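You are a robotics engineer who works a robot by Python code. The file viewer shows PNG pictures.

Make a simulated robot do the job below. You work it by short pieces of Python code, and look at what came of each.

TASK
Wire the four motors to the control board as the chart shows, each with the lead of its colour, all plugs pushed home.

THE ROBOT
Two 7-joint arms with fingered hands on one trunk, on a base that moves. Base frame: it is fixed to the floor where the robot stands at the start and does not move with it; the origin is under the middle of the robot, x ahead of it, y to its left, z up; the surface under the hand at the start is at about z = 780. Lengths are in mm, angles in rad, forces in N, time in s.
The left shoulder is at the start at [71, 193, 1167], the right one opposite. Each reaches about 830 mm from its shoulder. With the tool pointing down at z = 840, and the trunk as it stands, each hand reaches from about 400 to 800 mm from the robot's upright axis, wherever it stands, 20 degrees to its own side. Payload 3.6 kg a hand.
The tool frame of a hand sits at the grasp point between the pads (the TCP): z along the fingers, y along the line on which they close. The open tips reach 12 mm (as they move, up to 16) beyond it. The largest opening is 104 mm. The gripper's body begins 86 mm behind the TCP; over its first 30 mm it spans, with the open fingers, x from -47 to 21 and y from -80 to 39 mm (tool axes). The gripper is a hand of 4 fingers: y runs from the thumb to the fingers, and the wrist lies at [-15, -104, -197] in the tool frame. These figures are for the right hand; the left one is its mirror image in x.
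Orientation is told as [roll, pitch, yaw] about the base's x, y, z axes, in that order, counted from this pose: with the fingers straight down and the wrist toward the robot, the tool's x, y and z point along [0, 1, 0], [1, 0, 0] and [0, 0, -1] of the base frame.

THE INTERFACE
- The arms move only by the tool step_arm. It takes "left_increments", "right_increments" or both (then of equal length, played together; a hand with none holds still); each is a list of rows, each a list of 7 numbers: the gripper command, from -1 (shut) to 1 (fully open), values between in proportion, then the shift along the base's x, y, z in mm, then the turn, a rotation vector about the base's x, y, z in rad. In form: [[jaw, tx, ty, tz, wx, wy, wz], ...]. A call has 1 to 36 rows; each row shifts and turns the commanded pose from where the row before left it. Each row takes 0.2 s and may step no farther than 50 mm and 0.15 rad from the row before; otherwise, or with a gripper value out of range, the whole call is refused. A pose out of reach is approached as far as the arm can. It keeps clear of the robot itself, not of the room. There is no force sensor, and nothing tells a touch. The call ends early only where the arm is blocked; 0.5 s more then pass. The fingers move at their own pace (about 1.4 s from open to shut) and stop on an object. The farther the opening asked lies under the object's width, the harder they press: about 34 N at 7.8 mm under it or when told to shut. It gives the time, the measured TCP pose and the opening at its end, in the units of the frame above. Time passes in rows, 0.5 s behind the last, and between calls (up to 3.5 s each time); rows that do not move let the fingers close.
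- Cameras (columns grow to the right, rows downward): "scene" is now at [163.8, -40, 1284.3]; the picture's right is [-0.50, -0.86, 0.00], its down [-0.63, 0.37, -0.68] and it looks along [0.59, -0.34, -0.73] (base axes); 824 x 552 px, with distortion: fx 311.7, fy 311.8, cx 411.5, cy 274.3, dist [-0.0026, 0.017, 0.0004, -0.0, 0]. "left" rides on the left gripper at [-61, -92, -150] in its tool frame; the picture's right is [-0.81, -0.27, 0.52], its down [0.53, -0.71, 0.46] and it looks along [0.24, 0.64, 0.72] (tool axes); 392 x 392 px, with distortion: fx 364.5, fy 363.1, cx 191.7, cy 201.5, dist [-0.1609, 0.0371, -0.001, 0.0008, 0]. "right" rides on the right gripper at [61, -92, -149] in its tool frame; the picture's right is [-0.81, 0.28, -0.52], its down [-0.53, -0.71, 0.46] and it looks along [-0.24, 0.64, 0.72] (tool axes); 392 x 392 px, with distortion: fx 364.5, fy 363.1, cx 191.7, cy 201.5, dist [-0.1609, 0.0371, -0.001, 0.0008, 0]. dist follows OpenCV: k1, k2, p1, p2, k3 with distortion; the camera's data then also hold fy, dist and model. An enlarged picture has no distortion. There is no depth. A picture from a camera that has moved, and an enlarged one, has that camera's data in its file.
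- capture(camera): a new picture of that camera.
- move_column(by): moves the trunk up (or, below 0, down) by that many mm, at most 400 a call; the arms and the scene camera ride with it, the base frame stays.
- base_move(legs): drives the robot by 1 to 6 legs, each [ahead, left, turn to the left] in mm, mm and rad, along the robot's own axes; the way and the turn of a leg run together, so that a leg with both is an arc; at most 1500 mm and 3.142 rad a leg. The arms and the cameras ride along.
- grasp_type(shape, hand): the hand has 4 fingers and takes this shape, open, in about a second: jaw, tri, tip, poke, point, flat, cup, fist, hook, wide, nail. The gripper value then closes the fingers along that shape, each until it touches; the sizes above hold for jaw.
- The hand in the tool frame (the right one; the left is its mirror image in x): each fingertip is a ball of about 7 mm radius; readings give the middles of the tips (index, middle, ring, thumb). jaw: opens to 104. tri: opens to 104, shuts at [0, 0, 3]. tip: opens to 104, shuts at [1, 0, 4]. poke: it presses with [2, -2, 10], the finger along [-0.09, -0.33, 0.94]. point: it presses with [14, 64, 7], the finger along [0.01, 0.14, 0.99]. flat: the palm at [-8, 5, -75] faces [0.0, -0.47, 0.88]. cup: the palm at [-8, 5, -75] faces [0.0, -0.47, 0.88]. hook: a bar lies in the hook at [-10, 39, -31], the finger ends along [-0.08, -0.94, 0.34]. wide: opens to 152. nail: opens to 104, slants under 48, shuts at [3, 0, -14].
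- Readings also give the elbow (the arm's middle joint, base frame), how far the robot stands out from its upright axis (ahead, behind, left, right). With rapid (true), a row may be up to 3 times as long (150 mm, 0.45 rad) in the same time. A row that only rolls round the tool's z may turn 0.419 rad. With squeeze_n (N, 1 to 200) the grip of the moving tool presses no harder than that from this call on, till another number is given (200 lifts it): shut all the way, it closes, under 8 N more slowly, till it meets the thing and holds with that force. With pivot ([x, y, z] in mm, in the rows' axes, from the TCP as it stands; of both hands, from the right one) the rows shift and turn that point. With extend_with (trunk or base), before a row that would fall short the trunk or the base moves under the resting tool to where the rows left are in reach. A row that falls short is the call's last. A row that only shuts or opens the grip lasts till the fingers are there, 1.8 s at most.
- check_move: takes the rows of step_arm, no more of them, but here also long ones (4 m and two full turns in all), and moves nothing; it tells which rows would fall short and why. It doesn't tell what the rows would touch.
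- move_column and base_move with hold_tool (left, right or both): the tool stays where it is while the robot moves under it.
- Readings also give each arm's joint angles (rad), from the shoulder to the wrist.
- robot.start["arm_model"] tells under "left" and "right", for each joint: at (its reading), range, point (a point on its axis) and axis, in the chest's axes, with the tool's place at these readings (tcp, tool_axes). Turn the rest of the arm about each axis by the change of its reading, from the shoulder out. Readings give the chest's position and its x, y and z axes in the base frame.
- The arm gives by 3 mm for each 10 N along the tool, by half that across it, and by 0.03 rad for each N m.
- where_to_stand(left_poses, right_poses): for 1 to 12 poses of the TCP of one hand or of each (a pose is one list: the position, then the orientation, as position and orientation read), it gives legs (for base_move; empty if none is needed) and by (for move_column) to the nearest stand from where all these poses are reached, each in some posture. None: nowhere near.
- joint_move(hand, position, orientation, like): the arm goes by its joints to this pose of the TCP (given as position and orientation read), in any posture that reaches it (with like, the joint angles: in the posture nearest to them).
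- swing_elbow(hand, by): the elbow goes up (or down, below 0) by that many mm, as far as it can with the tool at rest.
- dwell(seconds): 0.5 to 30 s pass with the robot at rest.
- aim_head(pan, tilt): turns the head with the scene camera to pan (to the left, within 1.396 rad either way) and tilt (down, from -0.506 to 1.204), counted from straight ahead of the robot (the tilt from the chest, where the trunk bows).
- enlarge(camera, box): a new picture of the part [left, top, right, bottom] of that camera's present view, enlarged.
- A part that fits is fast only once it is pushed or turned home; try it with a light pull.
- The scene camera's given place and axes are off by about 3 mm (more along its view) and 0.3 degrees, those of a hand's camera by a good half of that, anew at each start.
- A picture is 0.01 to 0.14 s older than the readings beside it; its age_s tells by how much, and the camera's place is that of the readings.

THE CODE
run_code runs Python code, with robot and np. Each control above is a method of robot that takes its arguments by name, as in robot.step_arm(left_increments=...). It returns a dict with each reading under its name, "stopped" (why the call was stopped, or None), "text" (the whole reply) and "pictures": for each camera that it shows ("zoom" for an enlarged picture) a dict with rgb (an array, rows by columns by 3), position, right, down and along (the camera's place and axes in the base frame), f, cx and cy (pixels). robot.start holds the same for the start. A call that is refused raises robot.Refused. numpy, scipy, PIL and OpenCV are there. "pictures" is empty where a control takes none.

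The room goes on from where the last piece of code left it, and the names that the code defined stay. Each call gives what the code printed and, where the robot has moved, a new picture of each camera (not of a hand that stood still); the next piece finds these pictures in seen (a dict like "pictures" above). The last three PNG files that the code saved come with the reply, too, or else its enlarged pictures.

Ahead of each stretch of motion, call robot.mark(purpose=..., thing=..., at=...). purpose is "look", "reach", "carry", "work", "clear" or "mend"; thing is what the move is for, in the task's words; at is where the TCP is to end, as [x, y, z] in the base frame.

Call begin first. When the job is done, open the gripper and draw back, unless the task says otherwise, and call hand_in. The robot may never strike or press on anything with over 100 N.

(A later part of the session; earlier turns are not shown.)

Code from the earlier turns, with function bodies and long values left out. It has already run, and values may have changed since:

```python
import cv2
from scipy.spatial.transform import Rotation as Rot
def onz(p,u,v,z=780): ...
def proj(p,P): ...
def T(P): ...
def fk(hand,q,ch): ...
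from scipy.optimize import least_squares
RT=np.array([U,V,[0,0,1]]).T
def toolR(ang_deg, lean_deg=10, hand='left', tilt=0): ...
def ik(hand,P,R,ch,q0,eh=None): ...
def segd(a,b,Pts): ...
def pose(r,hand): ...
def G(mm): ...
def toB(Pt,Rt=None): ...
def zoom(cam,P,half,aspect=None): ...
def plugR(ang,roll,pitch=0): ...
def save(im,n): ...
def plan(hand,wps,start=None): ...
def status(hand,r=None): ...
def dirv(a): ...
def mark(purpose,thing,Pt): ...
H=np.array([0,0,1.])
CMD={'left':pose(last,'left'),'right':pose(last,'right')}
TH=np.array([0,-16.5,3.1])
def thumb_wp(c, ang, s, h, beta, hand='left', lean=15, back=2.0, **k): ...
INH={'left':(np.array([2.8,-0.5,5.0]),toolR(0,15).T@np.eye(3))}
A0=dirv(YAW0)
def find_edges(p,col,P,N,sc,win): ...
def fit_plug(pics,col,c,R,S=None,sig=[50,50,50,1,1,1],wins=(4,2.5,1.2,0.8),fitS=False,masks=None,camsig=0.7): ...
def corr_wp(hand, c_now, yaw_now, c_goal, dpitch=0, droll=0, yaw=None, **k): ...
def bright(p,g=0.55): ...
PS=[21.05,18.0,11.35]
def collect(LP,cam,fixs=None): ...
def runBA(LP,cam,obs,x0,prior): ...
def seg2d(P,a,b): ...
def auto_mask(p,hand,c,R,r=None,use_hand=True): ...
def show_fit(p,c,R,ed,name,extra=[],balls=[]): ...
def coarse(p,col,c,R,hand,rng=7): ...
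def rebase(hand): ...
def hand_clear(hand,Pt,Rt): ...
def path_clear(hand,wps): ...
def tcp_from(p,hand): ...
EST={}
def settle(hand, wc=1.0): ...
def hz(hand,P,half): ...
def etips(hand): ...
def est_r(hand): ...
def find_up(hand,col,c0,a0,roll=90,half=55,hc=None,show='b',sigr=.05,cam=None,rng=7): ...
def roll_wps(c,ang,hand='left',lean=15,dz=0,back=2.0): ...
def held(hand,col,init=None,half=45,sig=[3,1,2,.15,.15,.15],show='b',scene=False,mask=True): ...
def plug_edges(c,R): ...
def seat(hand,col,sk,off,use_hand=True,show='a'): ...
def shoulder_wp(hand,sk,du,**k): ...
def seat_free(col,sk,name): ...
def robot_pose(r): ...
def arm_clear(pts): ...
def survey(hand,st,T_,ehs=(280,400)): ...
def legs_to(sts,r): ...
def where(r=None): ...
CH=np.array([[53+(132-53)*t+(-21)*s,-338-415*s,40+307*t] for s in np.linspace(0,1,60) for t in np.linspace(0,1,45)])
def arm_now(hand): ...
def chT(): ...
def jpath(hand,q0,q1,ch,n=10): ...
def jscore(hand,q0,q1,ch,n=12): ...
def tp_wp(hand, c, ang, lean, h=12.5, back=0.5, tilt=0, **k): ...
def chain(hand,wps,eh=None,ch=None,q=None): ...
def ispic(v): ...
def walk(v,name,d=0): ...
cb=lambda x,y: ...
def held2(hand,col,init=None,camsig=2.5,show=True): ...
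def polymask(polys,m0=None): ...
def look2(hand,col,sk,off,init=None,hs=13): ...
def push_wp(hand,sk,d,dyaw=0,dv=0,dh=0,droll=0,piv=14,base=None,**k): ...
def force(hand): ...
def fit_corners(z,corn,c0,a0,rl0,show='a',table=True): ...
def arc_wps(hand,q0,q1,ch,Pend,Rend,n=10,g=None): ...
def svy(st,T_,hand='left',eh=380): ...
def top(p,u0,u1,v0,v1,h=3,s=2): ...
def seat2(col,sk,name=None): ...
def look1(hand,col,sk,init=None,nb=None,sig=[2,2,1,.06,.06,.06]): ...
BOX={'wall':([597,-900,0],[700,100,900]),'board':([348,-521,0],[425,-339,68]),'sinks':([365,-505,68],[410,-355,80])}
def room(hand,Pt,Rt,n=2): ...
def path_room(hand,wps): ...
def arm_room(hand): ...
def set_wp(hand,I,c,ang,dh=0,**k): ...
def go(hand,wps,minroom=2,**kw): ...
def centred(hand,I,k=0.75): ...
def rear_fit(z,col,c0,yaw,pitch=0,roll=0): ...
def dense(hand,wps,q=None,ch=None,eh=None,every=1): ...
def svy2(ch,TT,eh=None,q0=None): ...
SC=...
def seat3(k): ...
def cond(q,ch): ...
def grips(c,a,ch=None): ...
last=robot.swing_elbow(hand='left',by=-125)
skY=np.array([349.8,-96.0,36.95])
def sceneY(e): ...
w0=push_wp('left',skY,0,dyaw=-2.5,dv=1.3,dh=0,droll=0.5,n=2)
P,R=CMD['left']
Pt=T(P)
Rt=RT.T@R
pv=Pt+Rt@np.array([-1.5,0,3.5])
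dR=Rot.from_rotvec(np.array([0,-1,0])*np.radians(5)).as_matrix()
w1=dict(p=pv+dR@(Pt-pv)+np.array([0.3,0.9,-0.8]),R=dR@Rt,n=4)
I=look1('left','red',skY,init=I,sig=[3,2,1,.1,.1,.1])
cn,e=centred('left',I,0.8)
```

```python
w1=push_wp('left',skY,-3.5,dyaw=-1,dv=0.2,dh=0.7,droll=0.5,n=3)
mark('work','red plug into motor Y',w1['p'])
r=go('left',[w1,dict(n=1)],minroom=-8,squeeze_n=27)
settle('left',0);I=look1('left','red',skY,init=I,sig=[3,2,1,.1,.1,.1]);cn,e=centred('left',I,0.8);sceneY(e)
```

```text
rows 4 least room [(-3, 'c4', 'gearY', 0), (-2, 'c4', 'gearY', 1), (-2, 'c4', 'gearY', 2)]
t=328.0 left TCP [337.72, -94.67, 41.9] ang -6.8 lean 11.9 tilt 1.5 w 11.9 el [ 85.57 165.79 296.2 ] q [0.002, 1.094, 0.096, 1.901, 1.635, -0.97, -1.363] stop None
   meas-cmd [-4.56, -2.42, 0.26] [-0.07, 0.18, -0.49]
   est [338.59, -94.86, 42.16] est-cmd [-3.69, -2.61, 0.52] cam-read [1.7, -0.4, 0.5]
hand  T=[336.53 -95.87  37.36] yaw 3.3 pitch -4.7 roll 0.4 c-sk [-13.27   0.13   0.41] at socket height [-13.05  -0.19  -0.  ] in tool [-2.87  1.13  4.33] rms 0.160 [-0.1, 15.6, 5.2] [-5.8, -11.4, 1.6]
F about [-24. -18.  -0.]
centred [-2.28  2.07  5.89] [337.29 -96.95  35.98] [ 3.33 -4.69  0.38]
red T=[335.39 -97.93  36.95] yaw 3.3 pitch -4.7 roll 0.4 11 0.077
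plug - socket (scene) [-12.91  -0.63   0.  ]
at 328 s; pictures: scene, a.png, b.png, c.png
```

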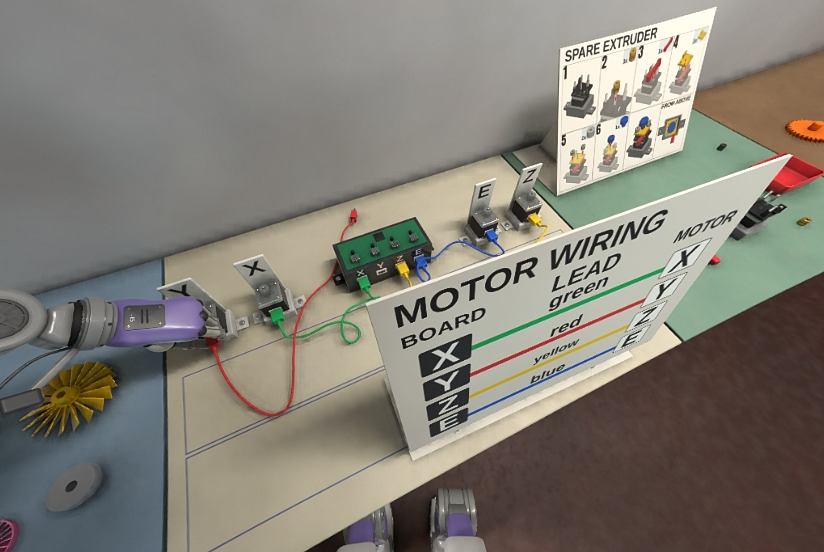

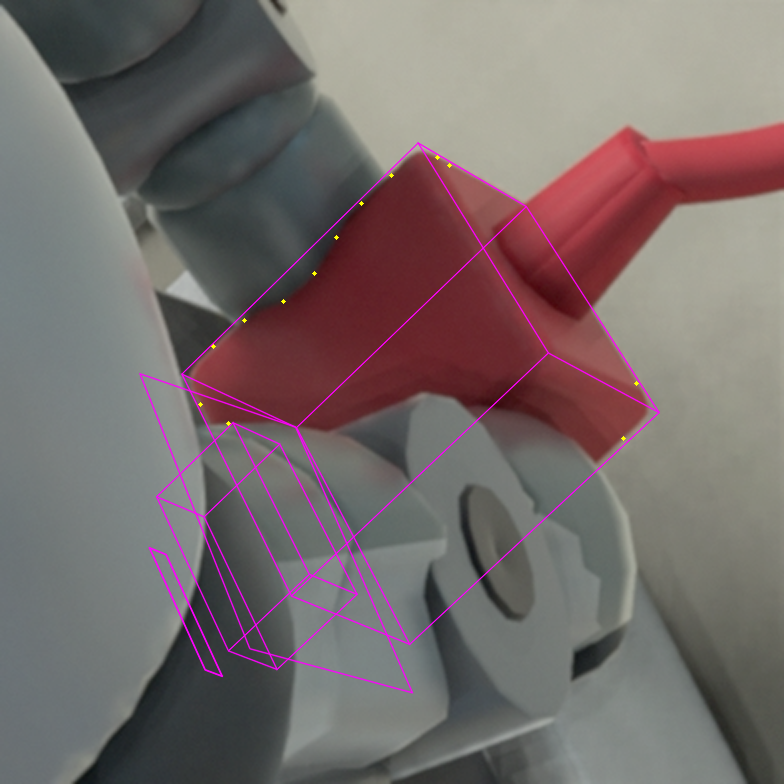

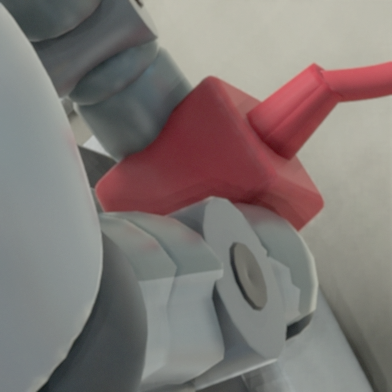

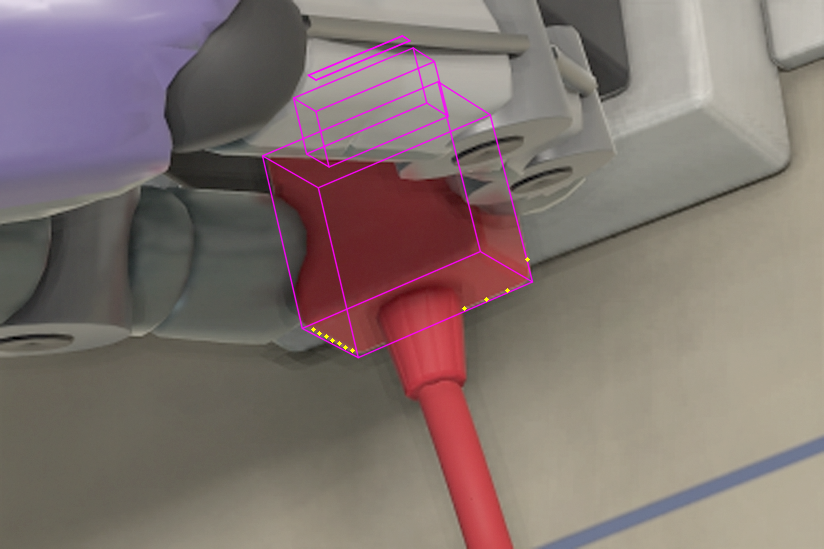

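```python
P,R=CMD['left'];Pt=T(P);Rt=RT.T@R;pv=Pt+Rt@np.array([-2.5,0,3.5]);dR=Rot.from_rotvec(np.array([0,1,0])*np.radians(2.5)).as_matrix()
w0=dict(p=pv+dR@(Pt-pv)+np.array([0,0.3,0.8]),R=dR@Rt,n=2);w1=push_wp('left',skY,3,dv=0.2,base=w0,n=3)
mark('work','red plug into motor Y',w1['p'])
r=go('left',[w0,w1,dict(n=1)],minroom=-8,squeeze_n=27)
settle('left',0);I=look1('left','red',skY,init=I,sig=[3,2,1,.1,.1,.1]);cn,e=centred('left',I,0.8);sceneY(e)
```

```text
rows 6 least room [(-3, 'ix1', 'motorY', 4), (-3, 'ix1', 'motorY', 5), (-2, 'c4', 'gearY', 0)]
t=329.3 left TCP [337.9, -94.35, 42.3] ang -7.0 lean 9.5 tilt 1.8 w 11.3 el [ 92.98 162.29 298.2 ] q [0.052, 1.101, 0.061, 1.869, 1.665, -1.011, -1.358] stop None
   meas-cmd [-7.55, -2.58, -0.06] [-0.09, 0.05, -0.79]
   est [338.92, -94.58, 42.86] est-cmd [-6.53, -2.8, 0.5] cam-read [2.1, -0.4, 1.1]
hand  T=[336.9  -95.29  38.04] yaw 0.9 pitch -0.3 roll 0.4 c-sk [-12.9    0.71   1.09] at socket height [-12.36  -0.12  -0.  ] in tool [-2.69  0.8   4.47] rms 0.145 [-0.1, 15.6, 5.2] [-5.6, -11.7, 2.4]
F about [-43. -19.  -1.]
centred [-2.01  1.88  6.27] [337.72 -96.54  36.41] [ 0.91 -0.28  0.37]
red T=[336.13 -97.08  36.95] yaw 0.9 pitch -0.3 roll 0.4 11 0.117
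plug - socket (scene) [-12.17   0.22   0.  ]
at 329 s; pictures: scene, a.png, b.png, c.png
```

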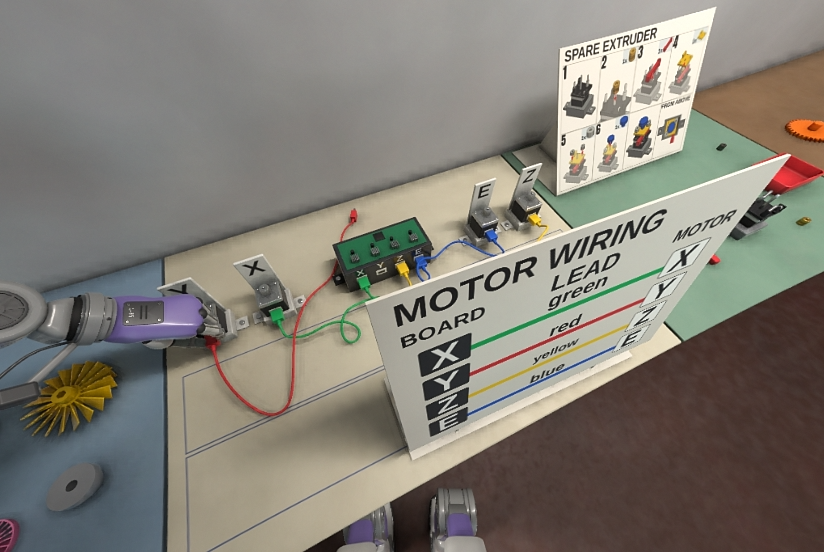

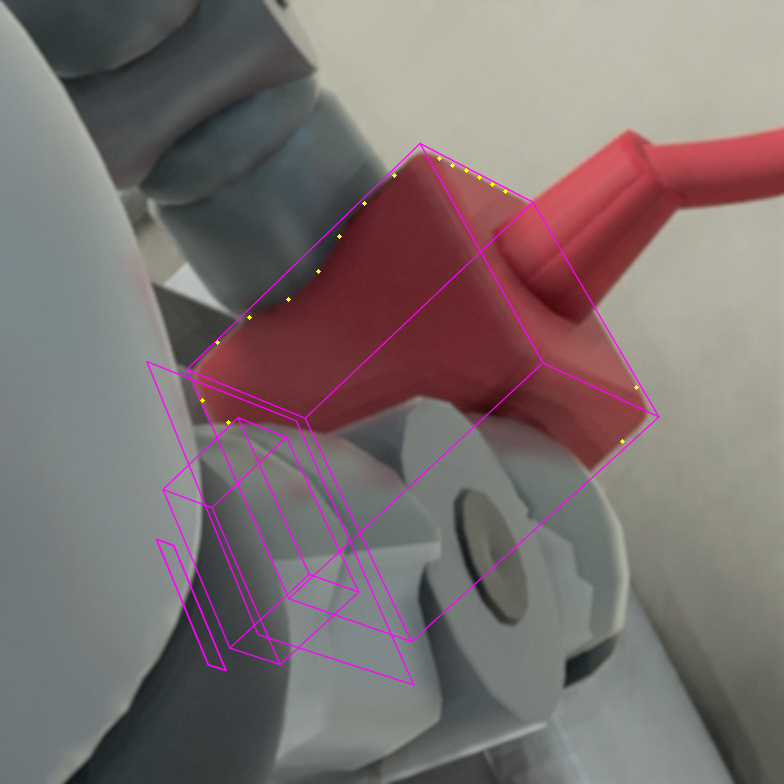

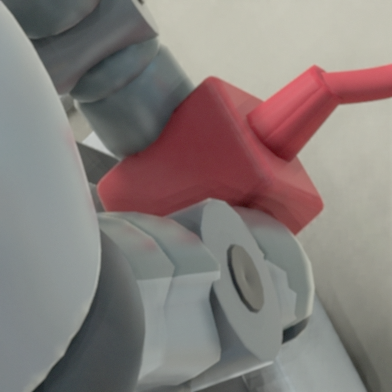

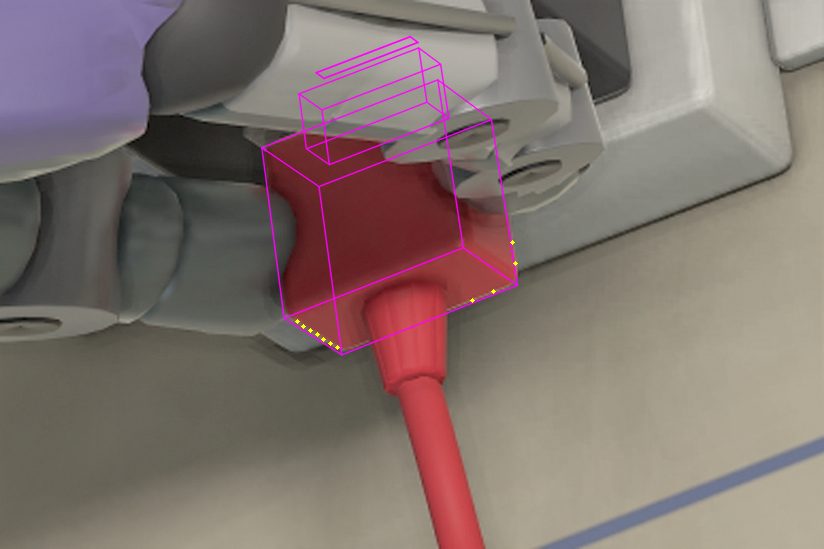

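```python
w1=push_wp('left',skY,-12,dyaw=5,dv=-3.5,dh=0.3,n=5)
mark('work','light pull on red plug in motor Y',w1['p'])
r=go('left',[w1,dict(n=1)],minroom=-8,squeeze_n=27)
settle('left',0);I=look1('left','red',skY,init=I,sig=[3,2,1,.1,.1,.1]);cn,e=centred('left',I,0.8);sceneY(e)
```

```text
rows 6 least room [(-2, 'c4', 'gearY', 0), (-2, 'c4', 'gearY', 1), (-1, 'c4', 'gearY', 2)]
t=331.0 left TCP [336.16, -94.0, 43.4] ang -1.5 lean 10.1 tilt 1.7 w 11.4 el [ 77.07 169.1  302.5 ] q [-0.051, 1.096, 0.129, 1.939, 1.595, -0.929, -1.241] stop None
   meas-cmd [3.1, 0.34, 0.74] [0.0, -0.59, -0.27]
   est [335.57, -94.13, 43.63] est-cmd [2.51, 0.21, 0.97] cam-read [-1.2, -0.3, 0.5]
hand  T=[336.85 -93.9   38.83] yaw -1.6 pitch -1.6 roll 0.9 c-sk [-12.95   2.1    1.88] at socket height [-11.83   0.78  -0.  ] in tool [ 0.41 -0.42  4.94] rms 0.128 [0.6, 14.6, 3.4] [-1.2, -13.2, 3.3]
F about [17.  1.  5.]
centred [1.12 0.64 6.74] [337.83 -95.04  37.22] [-1.55 -1.62  0.94]
red T=[336.13 -96.33  36.95] yaw -1.5 pitch -1.6 roll 0.9 12 0.111
plug - socket (scene) [-12.17   0.97   0.  ]
at 331 s; pictures: scene, left, a.png, b.png, c.png
```

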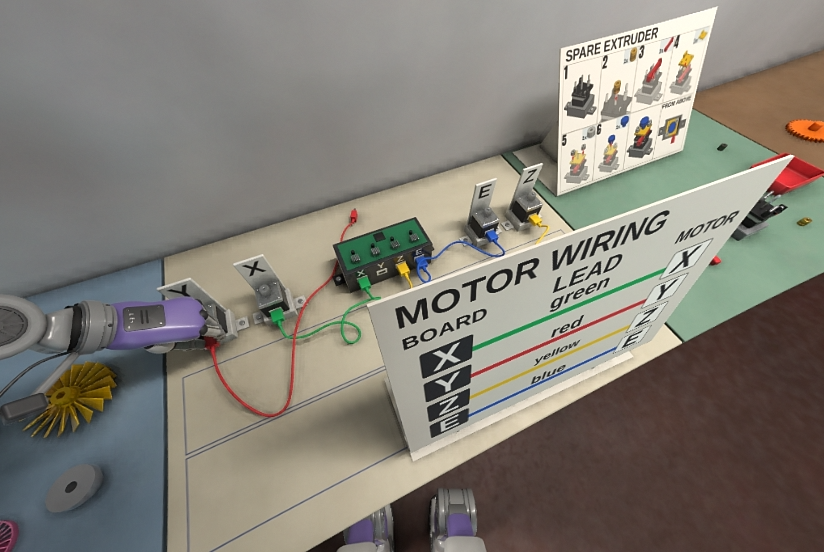

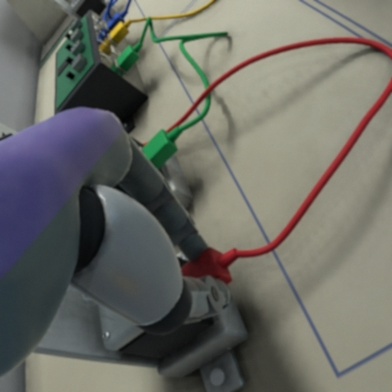

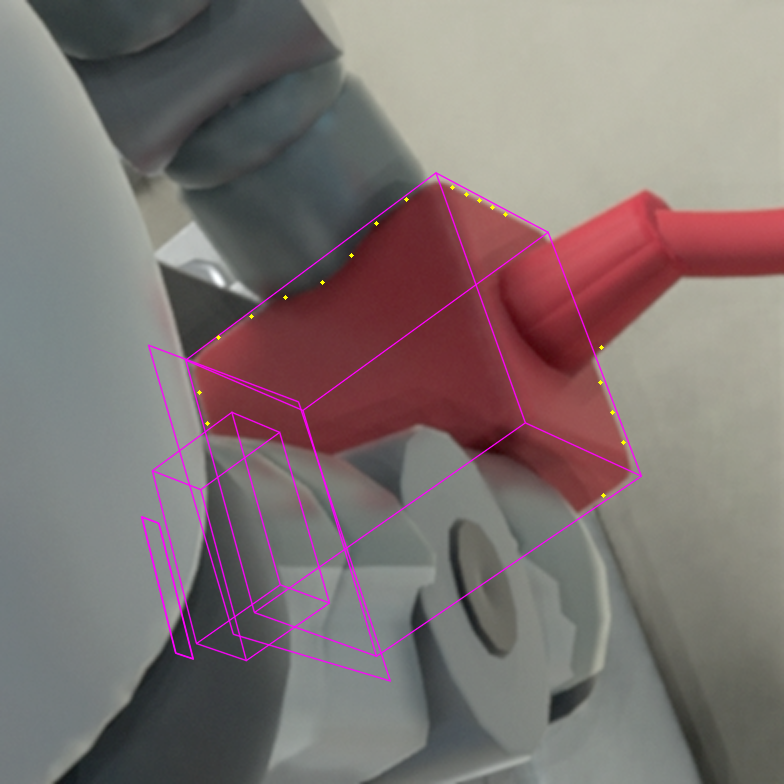

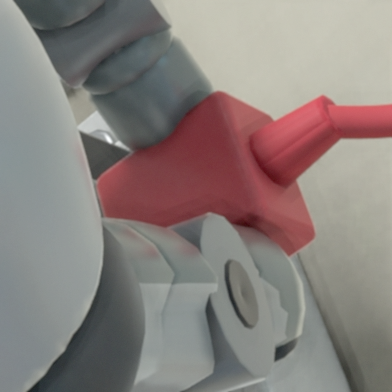

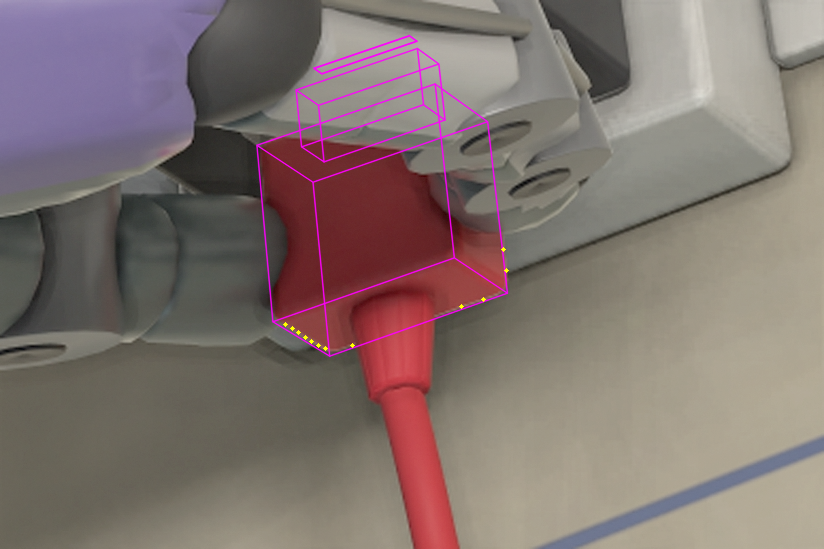

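```python
zs=zoom('scene',toB(np.array([520,-420,10.])),30);c0=T(onz(zs,362,250,790))*[1,1,0];print(c0)
c2,a2=find_up('left','red',c0,-28,roll=90,half=14,cam='scene',sigr=.15,show='a');c2=c2+np.array([1.6,-.3,0])
sh=np.array([10,-106,439.])
for lean in (15,20,25,30):
    ws=[thumb_wp(c2,a2,3.3,42,25,lean=lean)]+roll_wps(c2,a2,lean=lean);o=[]
    for i in (0,2,5,7,8,9,10):
        w=ws[i];p_=w['p']+np.array([0,0,7 if i==10 else 4 if i==9 else 0]);m=room('left',p_,w['R'],1)[0];o.append('%d:%d %s/%s d%.0f'%(i,*m,np.linalg.norm(p_+w['R']@np.array([15,-104,-197])-sh)))
    print(lean,' | '.join(o))
print(TH,CH.min(0),CH.max(0))
```

```text
[ 533.07 -411.35    0.  ]
plug scene T=[ 534.16 -414.15    9.8 ] yaw -28.1 pitch -1.3 roll 89.1 32 0.076 [0.13 0.07]
15 0:38 wrist/wall d598 | 2:38 wrist/wall d604 | 5:31 wrist/wall d604 | 7:9 wrist/wall d609 | 8:-3 wrist/wall d615 | 9:-15 wrist/wall d621 | 10:-15 wrist/wall d621
20 0:44 ix3/board d583 | 2:34 palm1/board d590 | 5:39 palm1/board d590 | 7:24 wrist/wall d594 | 8:12 wrist/wall d600 | 9:0 wrist/wall d607 | 10:0 wrist/wall d607
25 0:39 palm1/board d569 | 2:27 palm1/board d576 | 5:31 palm1/board d576 | 7:38 wrist/wall d581 | 8:26 wrist/wall d587 | 9:15 wrist/wall d594 | 10:15 wrist/wall d594
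30 0:32 palm1/board d556 | 2:19 palm1/board d563 | 5:24 palm1/board d563 | 7:35 palm1/board d569 | 8:40 wrist/wall d576 | 9:29 wrist/wall d583 | 10:29 wrist/wall d583
[  0.  -16.5   3.1] [  32. -753.   40.] [ 132. -338.  347.]
at 331 s; pictures: a.png
```

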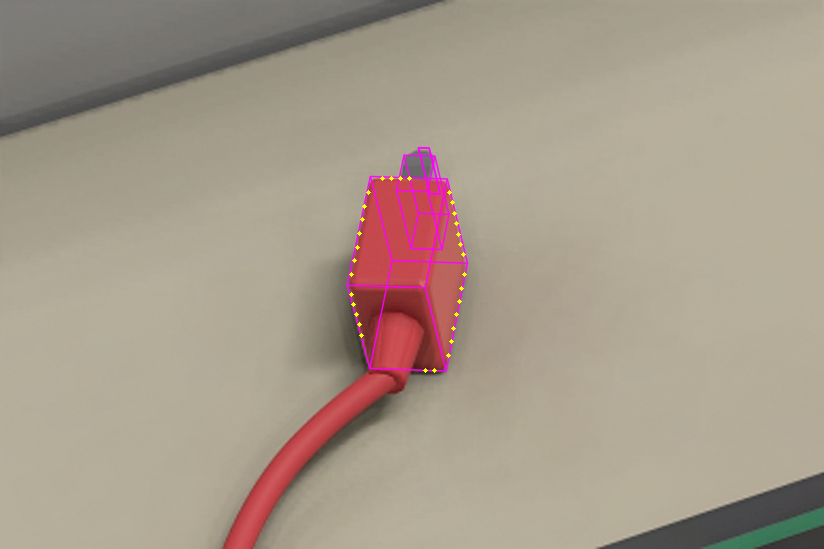

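```python
def armbox(pts):
    o=[]
    for nm,a,b,r_ in (('upper',pts[1],pts[3],65),('fore',pts[3],pts[5],66)):
        S_=a+(b-a)*np.linspace(0,1,15)[:,None]
        for k,(lo_,hi_) in BOX.items(): o.append((round(float(np.linalg.norm(S_-np.clip(S_,lo_,hi_),axis=1).min()-r_)),nm,k))
        o.append((round(float(segd(a,b,CH)-r_)),nm,'chart'))
    return min(o)
def dense(hand,wps,q=None,ch=None,eh=None,every=1):
    ch=chT() if ch is None else ch;q=np.array(last[hand+'_joint angles']) if q is None else q
    P,R=CMD[hand]
    for i,w in enumerate(plan(hand,wps,CMD[hand])):
        P=P+np.array(w[1:4]);R=Rot.from_rotvec(w[4:]).as_matrix()@R
        q,e,pts=ik(hand,T(P),RT.T@R,ch,q,eh)
        if i%every==0: print(i,np.round(T(P)),'e %.1f'%e,q,'el %.0f'%pts[3][2],armbox(pts),room(hand,T(P),RT.T@R,1))
    return q
def roll2(c,ang,lean,bend=3,back=2.0):
    L=[(3.3,31,25,1),(3.3,23.2,25,2),(9,23.4,25,1),(14.2,23.0,25,1),(17.7,21.7,25,1),(21,19.3,21,1),(23.3,15.8,14,2),(24.7,11.0,8,1),(25.2,6.5,bend,2),(25.2,3.8,bend,1)]
    return [thumb_wp(c,ang,s,h,b,'left',lean,back,n=n,g=G(17)) for s,h,b,n in L]
LN=27
rel=[dict(d=A0*2.5,g=G(24),n=1),dict(n=2),dict(d=np.array([-10,0,24.]),n=2)]
hov=thumb_wp(c2,a2,3.3,44,25,lean=LN)
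mid=[dict(p=np.array([312,-120,88.]),R=toolR(-2,13,'left',0),n=1),dict(p=np.array([305,-160,108.]),R=toolR(-3,15,'left',2),n=1,g=G(17)),dict(p=np.array([325,-300,130.]),R=toolR(-10,20,'left',8),n=4),dict(p=np.array([425,-370,135.]),R=toolR(-20,24,'left',15),n=4),dict(p=np.array([505,-412,100.]),R=toolR(-26,LN,'left',22),n=3),dict(hov,n=3)]
q=dense('left',rel+mid+roll2(c2,a2,LN))
print(robot.check_move(left_increments=plan('left',rel+mid+roll2(c2,a2,LN),CMD['left']))['text'])
```

```text
0 [336. -94.  43.] e 0.0 [-0.04  1.1   0.12  1.93  1.6  -0.93 -1.23] el 299 (81, 'fore', 'plateY') [(1, 'c4', 'gearY')]
1 [336. -94.  43.] e 0.0 [-0.04  1.1   0.12  1.93  1.6  -0.93 -1.23] el 299 (81, 'fore', 'plateY') [(1, 'c4', 'gearY')]
2 [336. -94.  43.] e 0.0 [-0.04  1.1   0.12  1.93  1.6  -0.93 -1.23] el 299 (81, 'fore', 'plateY') [(1, 'c4', 'gearY')]
3 [331. -94.  55.] e 0.0 [-0.09  1.11  0.18  1.98  1.6  -0.94 -1.21] el 306 (91, 'fore', 'plateY') [(8, 'th1', 'motorY')]
4 [326. -94.  67.] e 0.0 [-0.14  1.11  0.25  2.02  1.6  -0.96 -1.18] el 310 (102, 'fore', 'plateY') [(15, 'th1', 'motorY')]
5 [ 312. -120.   88.] e 0.0 [-0.17  1.11  0.28  2.18  1.44 -0.94 -1.01] el 312 (118, 'fore', 'plateY') [(38, 'th1', 'motorY')]
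6 [ 305. -160.  108.] e 0.0 [ 0.03  1.12  0.11  2.3   1.27 -1.01 -0.79] el 303 (134, 'fore', 'plateY') [(59, 'th1', 'motorY')]
7 [ 310. -195.  114.] e 0.0 [ 0.29  1.03 -0.1   2.32  1.15 -1.14 -0.71] el 272 (138, 'fore', 'plateY') [(59, 'th1', 'gearX')]
8 [ 315. -230.  119.] e 0.0 [ 0.49  0.92 -0.26  2.31  1.05 -1.27 -0.66] el 245 (143, 'fore', 'plateY') [(53, 'th1', 'gearX')]
9 [ 320. -265.  124.] e 0.0 [ 0.65  0.8  -0.39  2.28  0.97 -1.38 -0.64] el 226 (143, 'fore', 'plateY') [(58, 'th1', 'plateX')]
10 [ 325. -300.  130.] e 0.0 [ 0.78  0.7  -0.5   2.24  0.89 -1.46 -0.62] el 215 (131, 'fore', 'chart') [(68, 'th1', 'plateX')]
11 [ 350. -318.  131.] e 0.0 [ 0.87  0.64 -0.55  2.13  0.89 -1.48 -0.7 ] el 217 (122, 'fore', 'plateY') [(60, 'ix1', 'sinks')]
12 [ 375. -335.  132.] e 0.0 [ 0.96  0.59 -0.59  2.01  0.89 -1.48 -0.79] el 222 (110, 'fore', 'plateY') [(53, 'ix1', 'sinks')]
13 [ 400. -353.  134.] e 0.0 [ 1.05  0.53 -0.63  1.89  0.89 -1.48 -0.87] el 229 (102, 'fore', 'plateY') [(54, 'ix1', 'sinks')]
14 [ 425. -370.  135.] e 0.0 [ 1.13  0.48 -0.66  1.75  0.89 -1.47 -0.96] el 238 (96, 'fore', 'plateY') [(54, 'ix1', 'sinks')]
15 [ 452. -384.  123.] e 0.0 [ 1.19  0.43 -0.7   1.6   0.87 -1.43 -1.07] el 245 (90, 'fore', 'plateX') [(48, 'ix1', 'sinks')]
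16 [ 478. -398.  112.] e 0.0 [ 1.25  0.37 -0.74  1.44  0.86 -1.38 -1.18] el 253 (84, 'fore', 'plateX') [(53, 'ix1', 'board')]
17 [ 505. -412.  100.] e 0.0 [ 1.31  0.3  -0.77  1.25  0.85 -1.32 -1.3 ] el 265 (81, 'fore', 'plateX') [(60, 'ix2', 'board')]
18 [ 512. -416.   80.] e 0.0 [ 1.31  0.27 -0.79  1.16  0.84 -1.27 -1.35] el 264 (72, 'fore', 'plateX') [(51, 'ix2', 'board')]
19 [ 519. -420.   60.] e 0.0 [ 1.32  0.23 -0.8   1.05  0.83 -1.21 -1.41] el 264 (65, 'fore', 'plateX') [(43, 'ix3', 'board')]
20 [ 527. -424.   40.] e 0.0 [ 1.34  0.19 -0.82  0.92  0.83 -1.15 -1.47] el 267 (59, 'fore', 'plateX') [(38, 'palm1', 'board')]
21 [ 527. -424.   27.] e 0.0 [ 1.33  0.17 -0.82  0.88  0.82 -1.11 -1.49] el 264 (53, 'fore', 'plateX') [(28, 'palm1', 'board')]
22 [ 527. -424.   23.] e 0.0 [ 1.33  0.17 -0.82  0.87  0.83 -1.1  -1.5 ] el 264 (51, 'fore', 'plateX') [(26, 'palm1', 'board')]
23 [ 527. -424.   19.] e 0.0 [ 1.32  0.16 -0.82  0.85  0.83 -1.09 -1.51] el 263 (49, 'fore', 'plateX') [(24, 'palm1', 'board')]
24 [ 529. -419.   19.] e 0.0 [ 1.32  0.17 -0.81  0.86  0.83 -1.09 -1.52] el 263 (47, 'fore', 'plateX') [(26, 'palm1', 'board')]
25 [ 532. -415.   19.] e 0.0 [ 1.32  0.18 -0.81  0.86  0.84 -1.09 -1.53] el 263 (46, 'fore', 'plateX') [(28, 'palm1', 'board')]
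26 [ 533. -411.   17.] e 0.0 [ 1.32  0.19 -0.81  0.85  0.84 -1.09 -1.54] el 263 (44, 'fore', 'plateX') [(28, 'palm1', 'board')]
27 [ 535. -409.   16.] e 0.0 [ 1.31  0.2  -0.77  0.84  0.91 -1.07 -1.6 ] el 261 (38, 'fore', 'plateX') [(33, 'palm1', 'board')]
28 [ 535. -408.   15.] e 0.0 [ 1.3   0.21 -0.73  0.82  0.97 -1.06 -1.65] el 260 (34, 'fore', 'plateX') [(37, 'palm1', 'board')]
29 [ 536. -407.   14.] e 0.0 [ 1.3   0.21 -0.69  0.8   1.04 -1.06 -1.71] el 259 (29, 'fore', 'plateX') [(40, 'palm1', 'board')]
30 [ 537. -406.   11.] e 0.0 [ 1.29  0.21 -0.62  0.73  1.14 -1.06 -1.82] el 259 (22, 'fore', 'plateX') [(33, 'wrist', 'wall')]
31 [ 537. -406.   10.] e 0.0 [ 1.29  0.21 -0.59  0.69  1.19 -1.06 -1.87] el 260 (19, 'fore', 'plateX') [(29, 'wrist', 'wall')]
32 [ 537. -405.    8.] e 0.0 [ 1.3   0.2  -0.56  0.64  1.23 -1.06 -1.93] el 262 (17, 'fore', 'plateX') [(25, 'wrist', 'wall')]
33 [ 537. -405.    6.] e 0.0 [ 1.3   0.2  -0.56  0.62  1.23 -1.05 -1.94] el 262 (16, 'fore', 'plateX') [(25, 'wrist', 'wall')]
every row is in reach
left fingertips at the last pose, as now bent (base frame): [[875.0, -350.0, 781.0], [864.0, -328.0, 842.0], [875.0, -333.0, 856.0], [889.0, -327.0, 783.0]]
at 331 s; pictures: scene
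```

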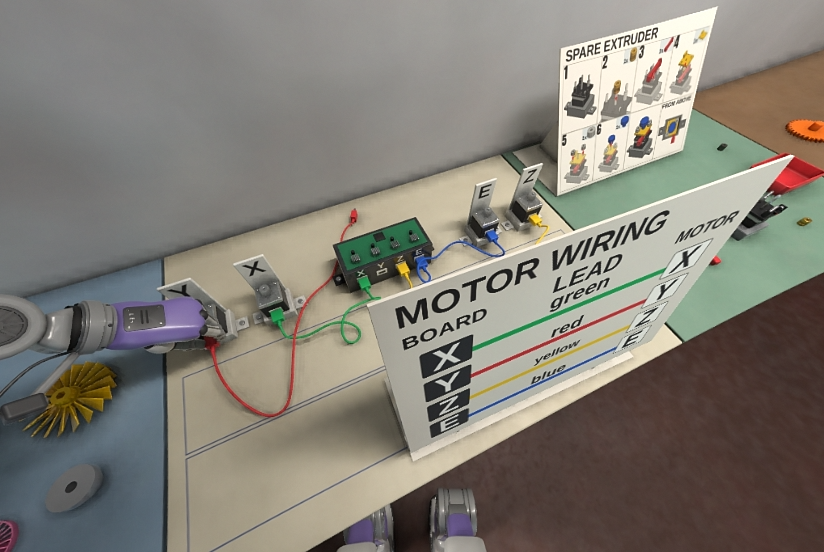

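```python
mark('clear','red plug in motor Y',T(CMD['left'][0])+np.array([-7,0,24.]))
r=go('left',rel,minroom=-5)
mark('reach','red lead, far plug',hov['p'])
r=go('left',mid+[dict(n=1)],squeeze_n=15)
settle('left',1);arm_room('left')
c3,a3=find_up('left','red',c2,a2,roll=90,half=50,show='a');print(c2,a2)
SC['mY']=('red',[348.3,-97.3]);save(seat3('mY'),'b')
```

```text
rows 5 least room [(1, 'c4', 'gearY', 0), (1, 'c4', 'gearY', 1), (1, 'c4', 'gearY', 2)]
t=332.5 left TCP [324.37, -95.77, 65.5] ang -1.7 lean 9.9 tilt 1.6 w 25.5 el [ 74.3  172.19 312.7 ] q [-0.143, 1.119, 0.244, 2.019, 1.607, -0.949, -1.185] stop None
   meas-cmd [-1.19, -1.41, -1.16] [0.07, -0.31, -0.39]
rows 17 least room [(38, 'palm1', 'board', 15), (38, 'palm1', 'board', 16), (38, 'th1', 'motorY', 0)]
t=336.4 left TCP [525.42, -424.06, 38.8] ang -40.4 lean 24.1 tilt -25.0 w 16.4 el [ 268.04 -163.43  270.1 ] q [1.36, 0.213, -0.885, 0.941, 0.878, -1.131, -1.442] stop None
   meas-cmd [-1.29, 0.09, -0.73] [0.06, 0.16, -0.13]
   est [526.01, -424.03, 39.11] est-cmd [-0.7, 0.12, -0.42] cam-read [0.5, 0.2, 0.2]
arm room [(65, 'fore', 'plateX'), (69, 'fore', 'wall')] hand [(36, 'ix3', 'board')]
plug left T=[ 538.47 -416.96    9.8 ] yaw -28.2 pitch -0.4 roll 83.9 17 0.136 [1.68 1.18]
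[ 535.76 -414.45    0.  ] -28.0904032863343
sock [348.46 -97.22  37.2 ] S [21.  14.4] n 20 rms 0.110 sd [0.04 0.05 0.  ]
mY T=[336.21 -96.84  36.95] yaw -0.7 pitch -1.4 roll 0.9 S [21.22 18.58 11.58] front-sock [-1.64  0.25  0.02] 37 0.023
at 336 s; pictures: scene, left, a.png, b.png
```

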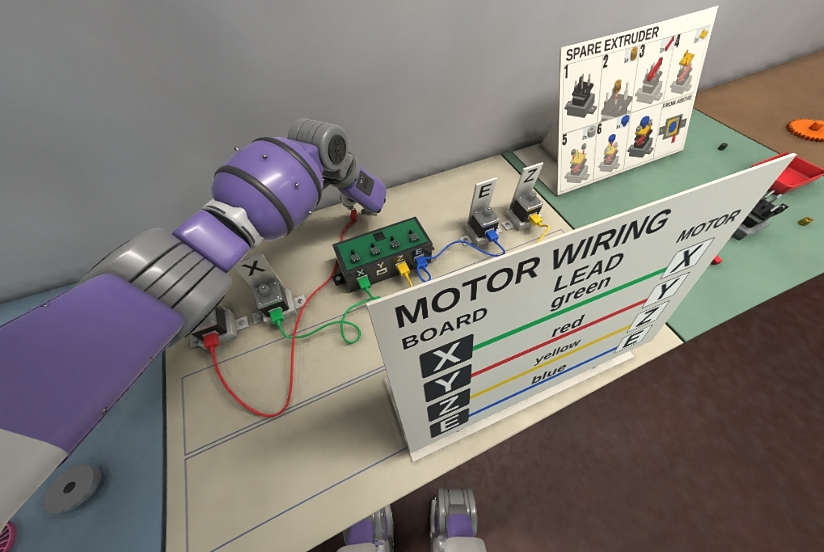

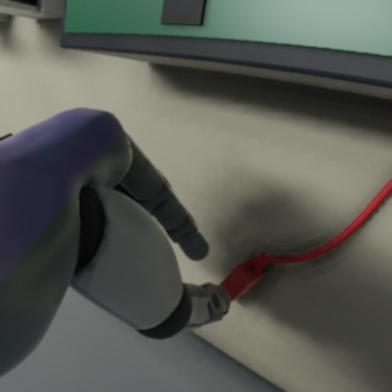

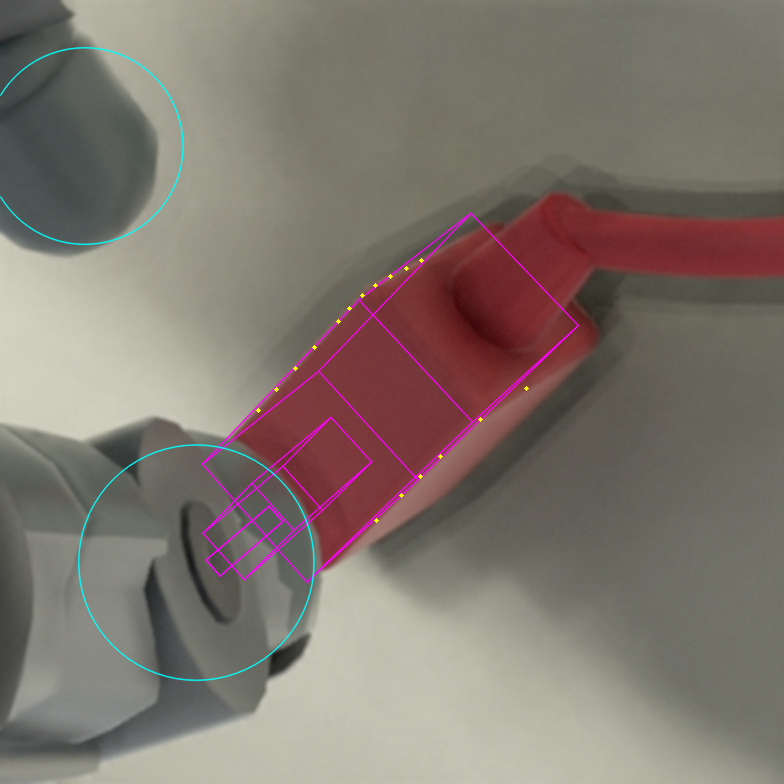

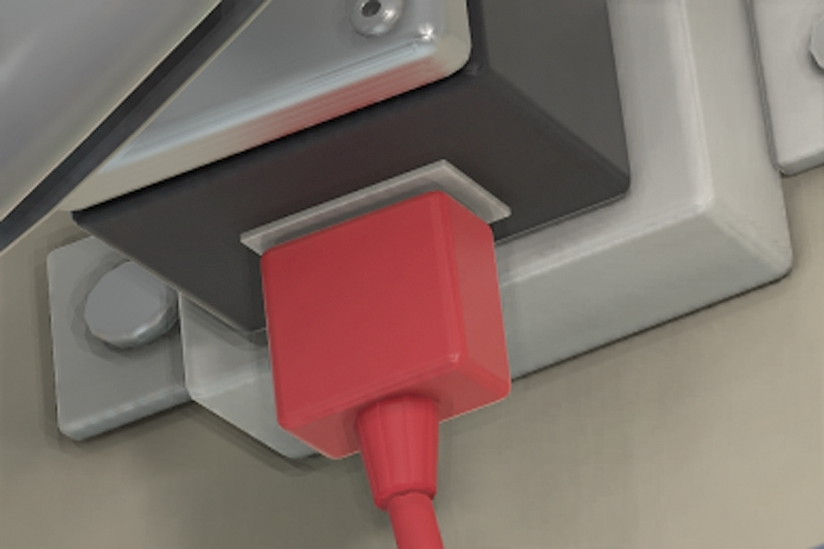

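```python
z=hz('left',toB(c2+9.8*H),50)
corn=[((-1,1,1),np.array([362,292])/2),((-1,1,-1),np.array([479,419])/2),((-1,-1,-1),np.array([602,338])/2),((-1,-1,1),np.array([497,221])/2)]
k=np.array(PS)/2-0.3
def f(x):
    c=toB(np.array([x[0],x[1],9.8]));R=RT@plugR(x[2],90+x[3],0);return np.r_[np.concatenate([proj(z,c+R@(np.array(s)*k))[0]-uv for s,uv in corn]),(x[2]+28.1)/1.5,x[3]/1.0]
s=least_squares(f,[536,-415,-28,0]);print(s.x,np.round(s.fun,1));c=toB(np.array([s.x[0],s.x[1],9.8]));R_=RT@plugR(s.x[2],90+s.x[3],0)
tp=etips('left');show_fit(z,c,R_,np.zeros((0,2)),'a',balls=[(tp[0],7),(tp[3],7.5)]);c3=T(c)*[1,1,0];a3=s.x[2]
print('diff to scene along/across',(c3-c2)@dirv(a3),(c3-c2)@dirv(a3+90))
q=dense('left',roll2(c3,a3,LN),every=3)
zs=zoom('scene',toB(np.array([420,-280,200.])),70);im=bright(zs,.7).copy()
p_,Rr,pts=fk('left',last['left_joint angles'],chT())
for t_ in (0.5,0.6,0.7,0.8,1.0):
    c=toB(pts[3]+(pts[5]-pts[3])*t_);uv=proj(zs,c)[0];cv2.circle(im,tuple(int(x) for x in uv),int((66 if t_<1 else 58)*zs['f']/((c-zs['position'])@zs['along'])),(0,255,255),1)
save(im,'b')
```

```text
[ 538.   -415.26  -26.62   -0.39] [ 5.4  1.1 -1.7 -3.1 -3.3 -0.8 -0.1  3.   1.  -0.4]
diff to scene along/across 2.365282691442386 0.28070097917169823
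0 [ 529. -425.   27.] e 0.0 [ 1.36  0.19 -0.89  0.88  0.86 -1.09 -1.44] el 268 (54, 'fore', 'plateX') [(31, 'palm1', 'board')]
3 [ 532. -420.   19.] e 0.0 [ 1.35  0.19 -0.88  0.86  0.87 -1.07 -1.46] el 267 (49, 'fore', 'plateX') [(29, 'palm1', 'board')]
6 [ 537. -410.   16.] e 0.0 [ 1.33  0.22 -0.84  0.85  0.95 -1.05 -1.54] el 264 (39, 'fore', 'plateX') [(35, 'palm1', 'board')]
9 [ 539. -407.   11.] e 0.0 [ 1.3   0.24 -0.69  0.75  1.18 -1.02 -1.76] el 259 (22, 'fore', 'plateX') [(34, 'wrist', 'wall')]
12 [ 539. -406.    6.] e 0.0 [ 1.3   0.22 -0.63  0.66  1.27 -1.02 -1.88] el 260 (15, 'fore', 'plateX') [(26, 'wrist', 'wall')]
at 336 s; pictures: a.png, b.png
```

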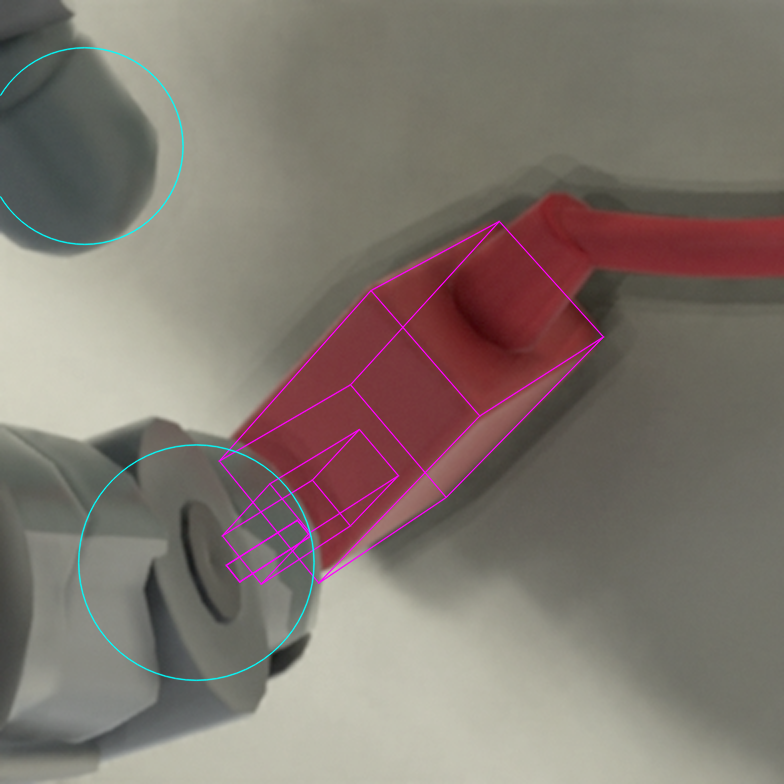

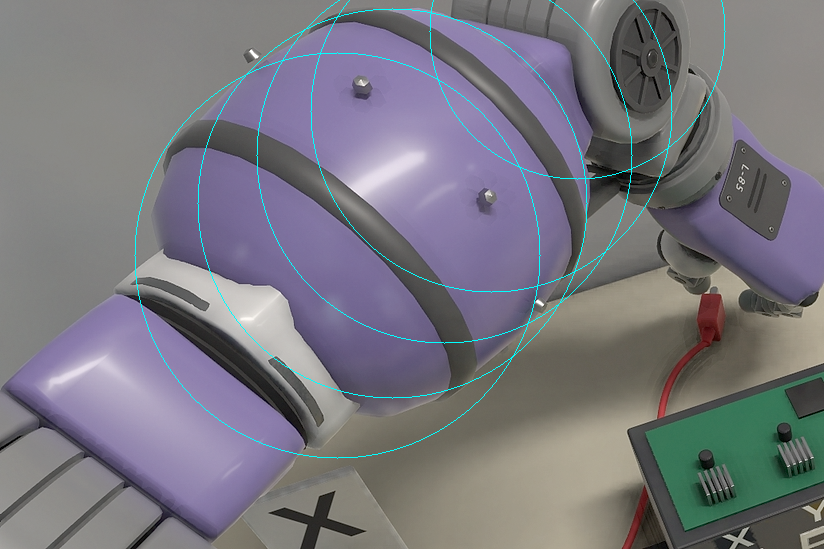

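```python
c3=np.array([537.6,-415.3,0]);a3=-27.2
for e_ in (310,340,370):
    q,e,pts=ik('left',T(CMD['left'][0]),RT.T@CMD['left'][1],chT(),np.array(last['left_joint angles']),e_);print(e_,'e %.1f'%e,q,np.round(pts[3]),armbox(pts))
    q=dense('left',roll2(c3,a3,LN),q=q,every=12);print('  smin',cond(q,chT()))
```

```text
310 e 0.0 [ 1.54  0.3  -1.34  0.94  1.21 -0.95 -1.32] [ 295. -149.  310.] (63, 'fore', 'wall')
0 [ 529. -425.   27.] e 0.0 [ 1.53  0.27 -1.34  0.88  1.21 -0.92 -1.33] el 305 (62, 'fore', 'wall') [(30, 'palm1', 'board')]
12 [ 538. -406.    6.] e 0.0 [ 1.4   0.3  -1.03  0.65  1.65 -0.9  -1.88] el 280 (17, 'fore', 'wall') [(25, 'wrist', 'wall')]
  smin 0.14408218303493145
340 e 0.0 [ 1.67  0.31 -1.64  0.94  1.44 -0.81 -1.28] [ 306. -151.  340.] (63, 'fore', 'wall')
0 [ 529. -425.   27.] e 0.0 [ 1.65  0.28 -1.64  0.88  1.45 -0.79 -1.29] el 333 (62, 'fore', 'wall') [(30, 'palm1', 'board')]
12 [ 538. -406.    6.] e 0.0 [ 1.47  0.33 -1.28  0.65  1.88 -0.82 -1.9 ] el 293 (17, 'fore', 'wall') [(25, 'wrist', 'wall')]
  smin 0.1409904588331999
370 e 0.0 [ 1.8   0.28 -1.94  0.94  1.7  -0.68 -1.28] [ 313. -160.  370.] (63, 'fore', 'wall')
0 [ 529. -425.   27.] e 0.0 [ 1.77  0.26 -1.94  0.88  1.71 -0.66 -1.29] el 360 (62, 'fore', 'wall') [(30, 'palm1', 'board')]
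12 [ 538. -406.    6.] e 0.0 [ 1.54  0.34 -1.51  0.65  2.12 -0.75 -1.95] el 307 (17, 'fore', 'wall') [(25, 'wrist', 'wall')]
  smin 0.14025876733905202
at 336 s; pictures: none, as the robot has not moved
```

```python
def plateX(pts):
    S_=pts[3]+(pts[5]-pts[3])*np.linspace(.4,.8,9)[:,None];lo_,hi_=BOX['plateX'];return np.linalg.norm(S_-np.clip(S_,lo_,hi_),axis=1).min()-70
wend=roll2(c3,a3,LN)[-1]
for e_ in (260,295,330):
    q,e,pts=ik('left',wend['p']+6*H,wend['R'],chT(),np.array([1.4,.3,-1.1,.65,1.7,-.9,-1.88]),e_);print(e_,np.round(pts[3]),'plateX room %.0f'%plateX(pts))
mark('reach','red lead, far plug',hov['p'])
last=robot.swing_elbow(hand='left',by=70);status('left')
CMD['left']=pose(last,'left');settle('left',0);CMD['left']=EST['left']
z=hz('left',toB(c3+9.8*H),50);c=toB(c3+9.8*H);R_=RT@plugR(a3,90,0);tp=etips('left');show_fit(z,c,R_,np.zeros((0,2)),'a',balls=[(tp[0],7),(tp[3],7.5)])
```

```text
260 [ 267. -149.  260.] plateX room 14
295 [ 290. -131.  295.] plateX room 29
330 [ 304. -136.  330.] plateX room 41
t=337.8 left TCP [525.73, -424.14, 38.7] ang -40.2 lean 24.2 tilt -25.1 w 16.4 el [ 300.44 -151.22  332.1 ] q [1.644, 0.311, -1.576, 0.942, 1.391, -0.843, -1.279] stop None
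   est [525.72, -424.21, 39.61] est-cmd [-0.01, -0.07, 0.91] cam-read [-0.0, -0.1, 1.8]
at 338 s; pictures: scene, a.png
```

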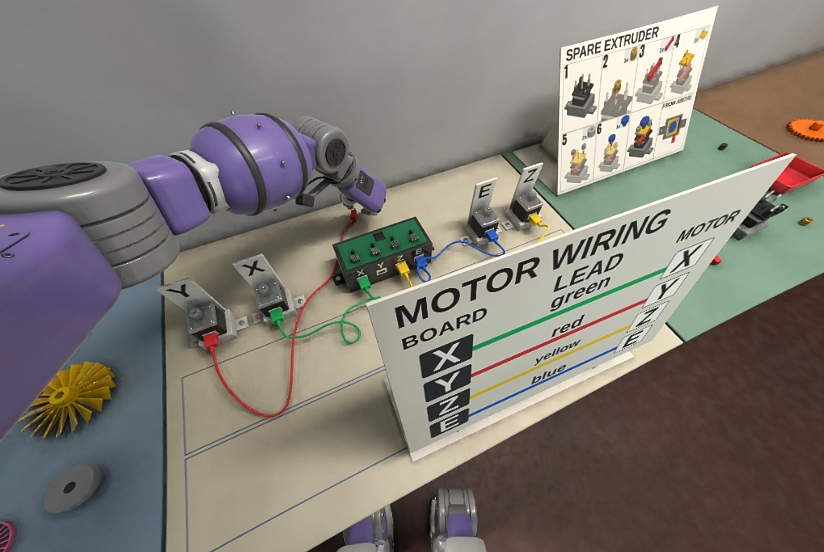

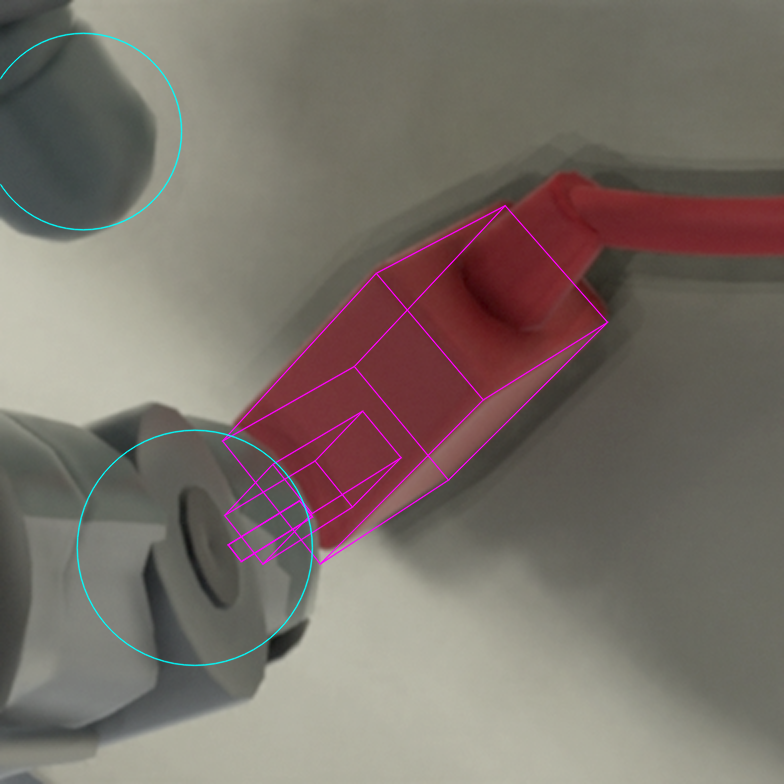

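```python
c3=np.array([537.5,-415.5,0]);wr=roll2(c3,-27.5,LN,back=1.2)
mark('work','roll far red plug flat',wr[-1]['p'])
r=go('left',wr+[dict(n=1)],squeeze_n=15)
settle('left',0);arm_room('left')
Ri27=toolR(0,LN,'left').T@plugR(0,0)
INH['left']=held('left','red',init=(np.array([1,-1.5,4.5]),Ri27))
```

```text
rows 14 least room [(24, 'wrist', 'wall', 11), (24, 'wrist', 'wall', 12), (24, 'wrist', 'wall', 13)]
t=340.6 left TCP [540.6, -409.77, 12.2] ang -28.8 lean 27.4 tilt -2.7 w 16.7 el [ 287.99 -138.91  293.  ] q [1.457, 0.321, -1.197, 0.644, 1.82, -0.853, -1.908] stop None
   meas-cmd [1.45, -3.08, 6.51] [-0.48, -0.25, 0.04]
   est [540.46, -409.03, 12.68] est-cmd [1.31, -2.34, 6.98] cam-read [-0.3, 1.5, 1.0]
arm room [(22, 'fore', 'wall'), (37, 'fore', 'plateX')] hand [(23, 'wrist', 'wall')]
held T=[ 539.85 -408.51   10.03] yaw -31.5 pitch 10.6 roll 6.4 in tool [-1.92 -0.06  1.99] n 24 rms 0.066 sd [0.33 0.92 0.75] [0.96 0.98 1.13]
tips [-0.3, 15.0, 4.0] [0.5, -16.6, 3.4] [ 8.32 10.64]
at 341 s; pictures: scene, left, b.png
```

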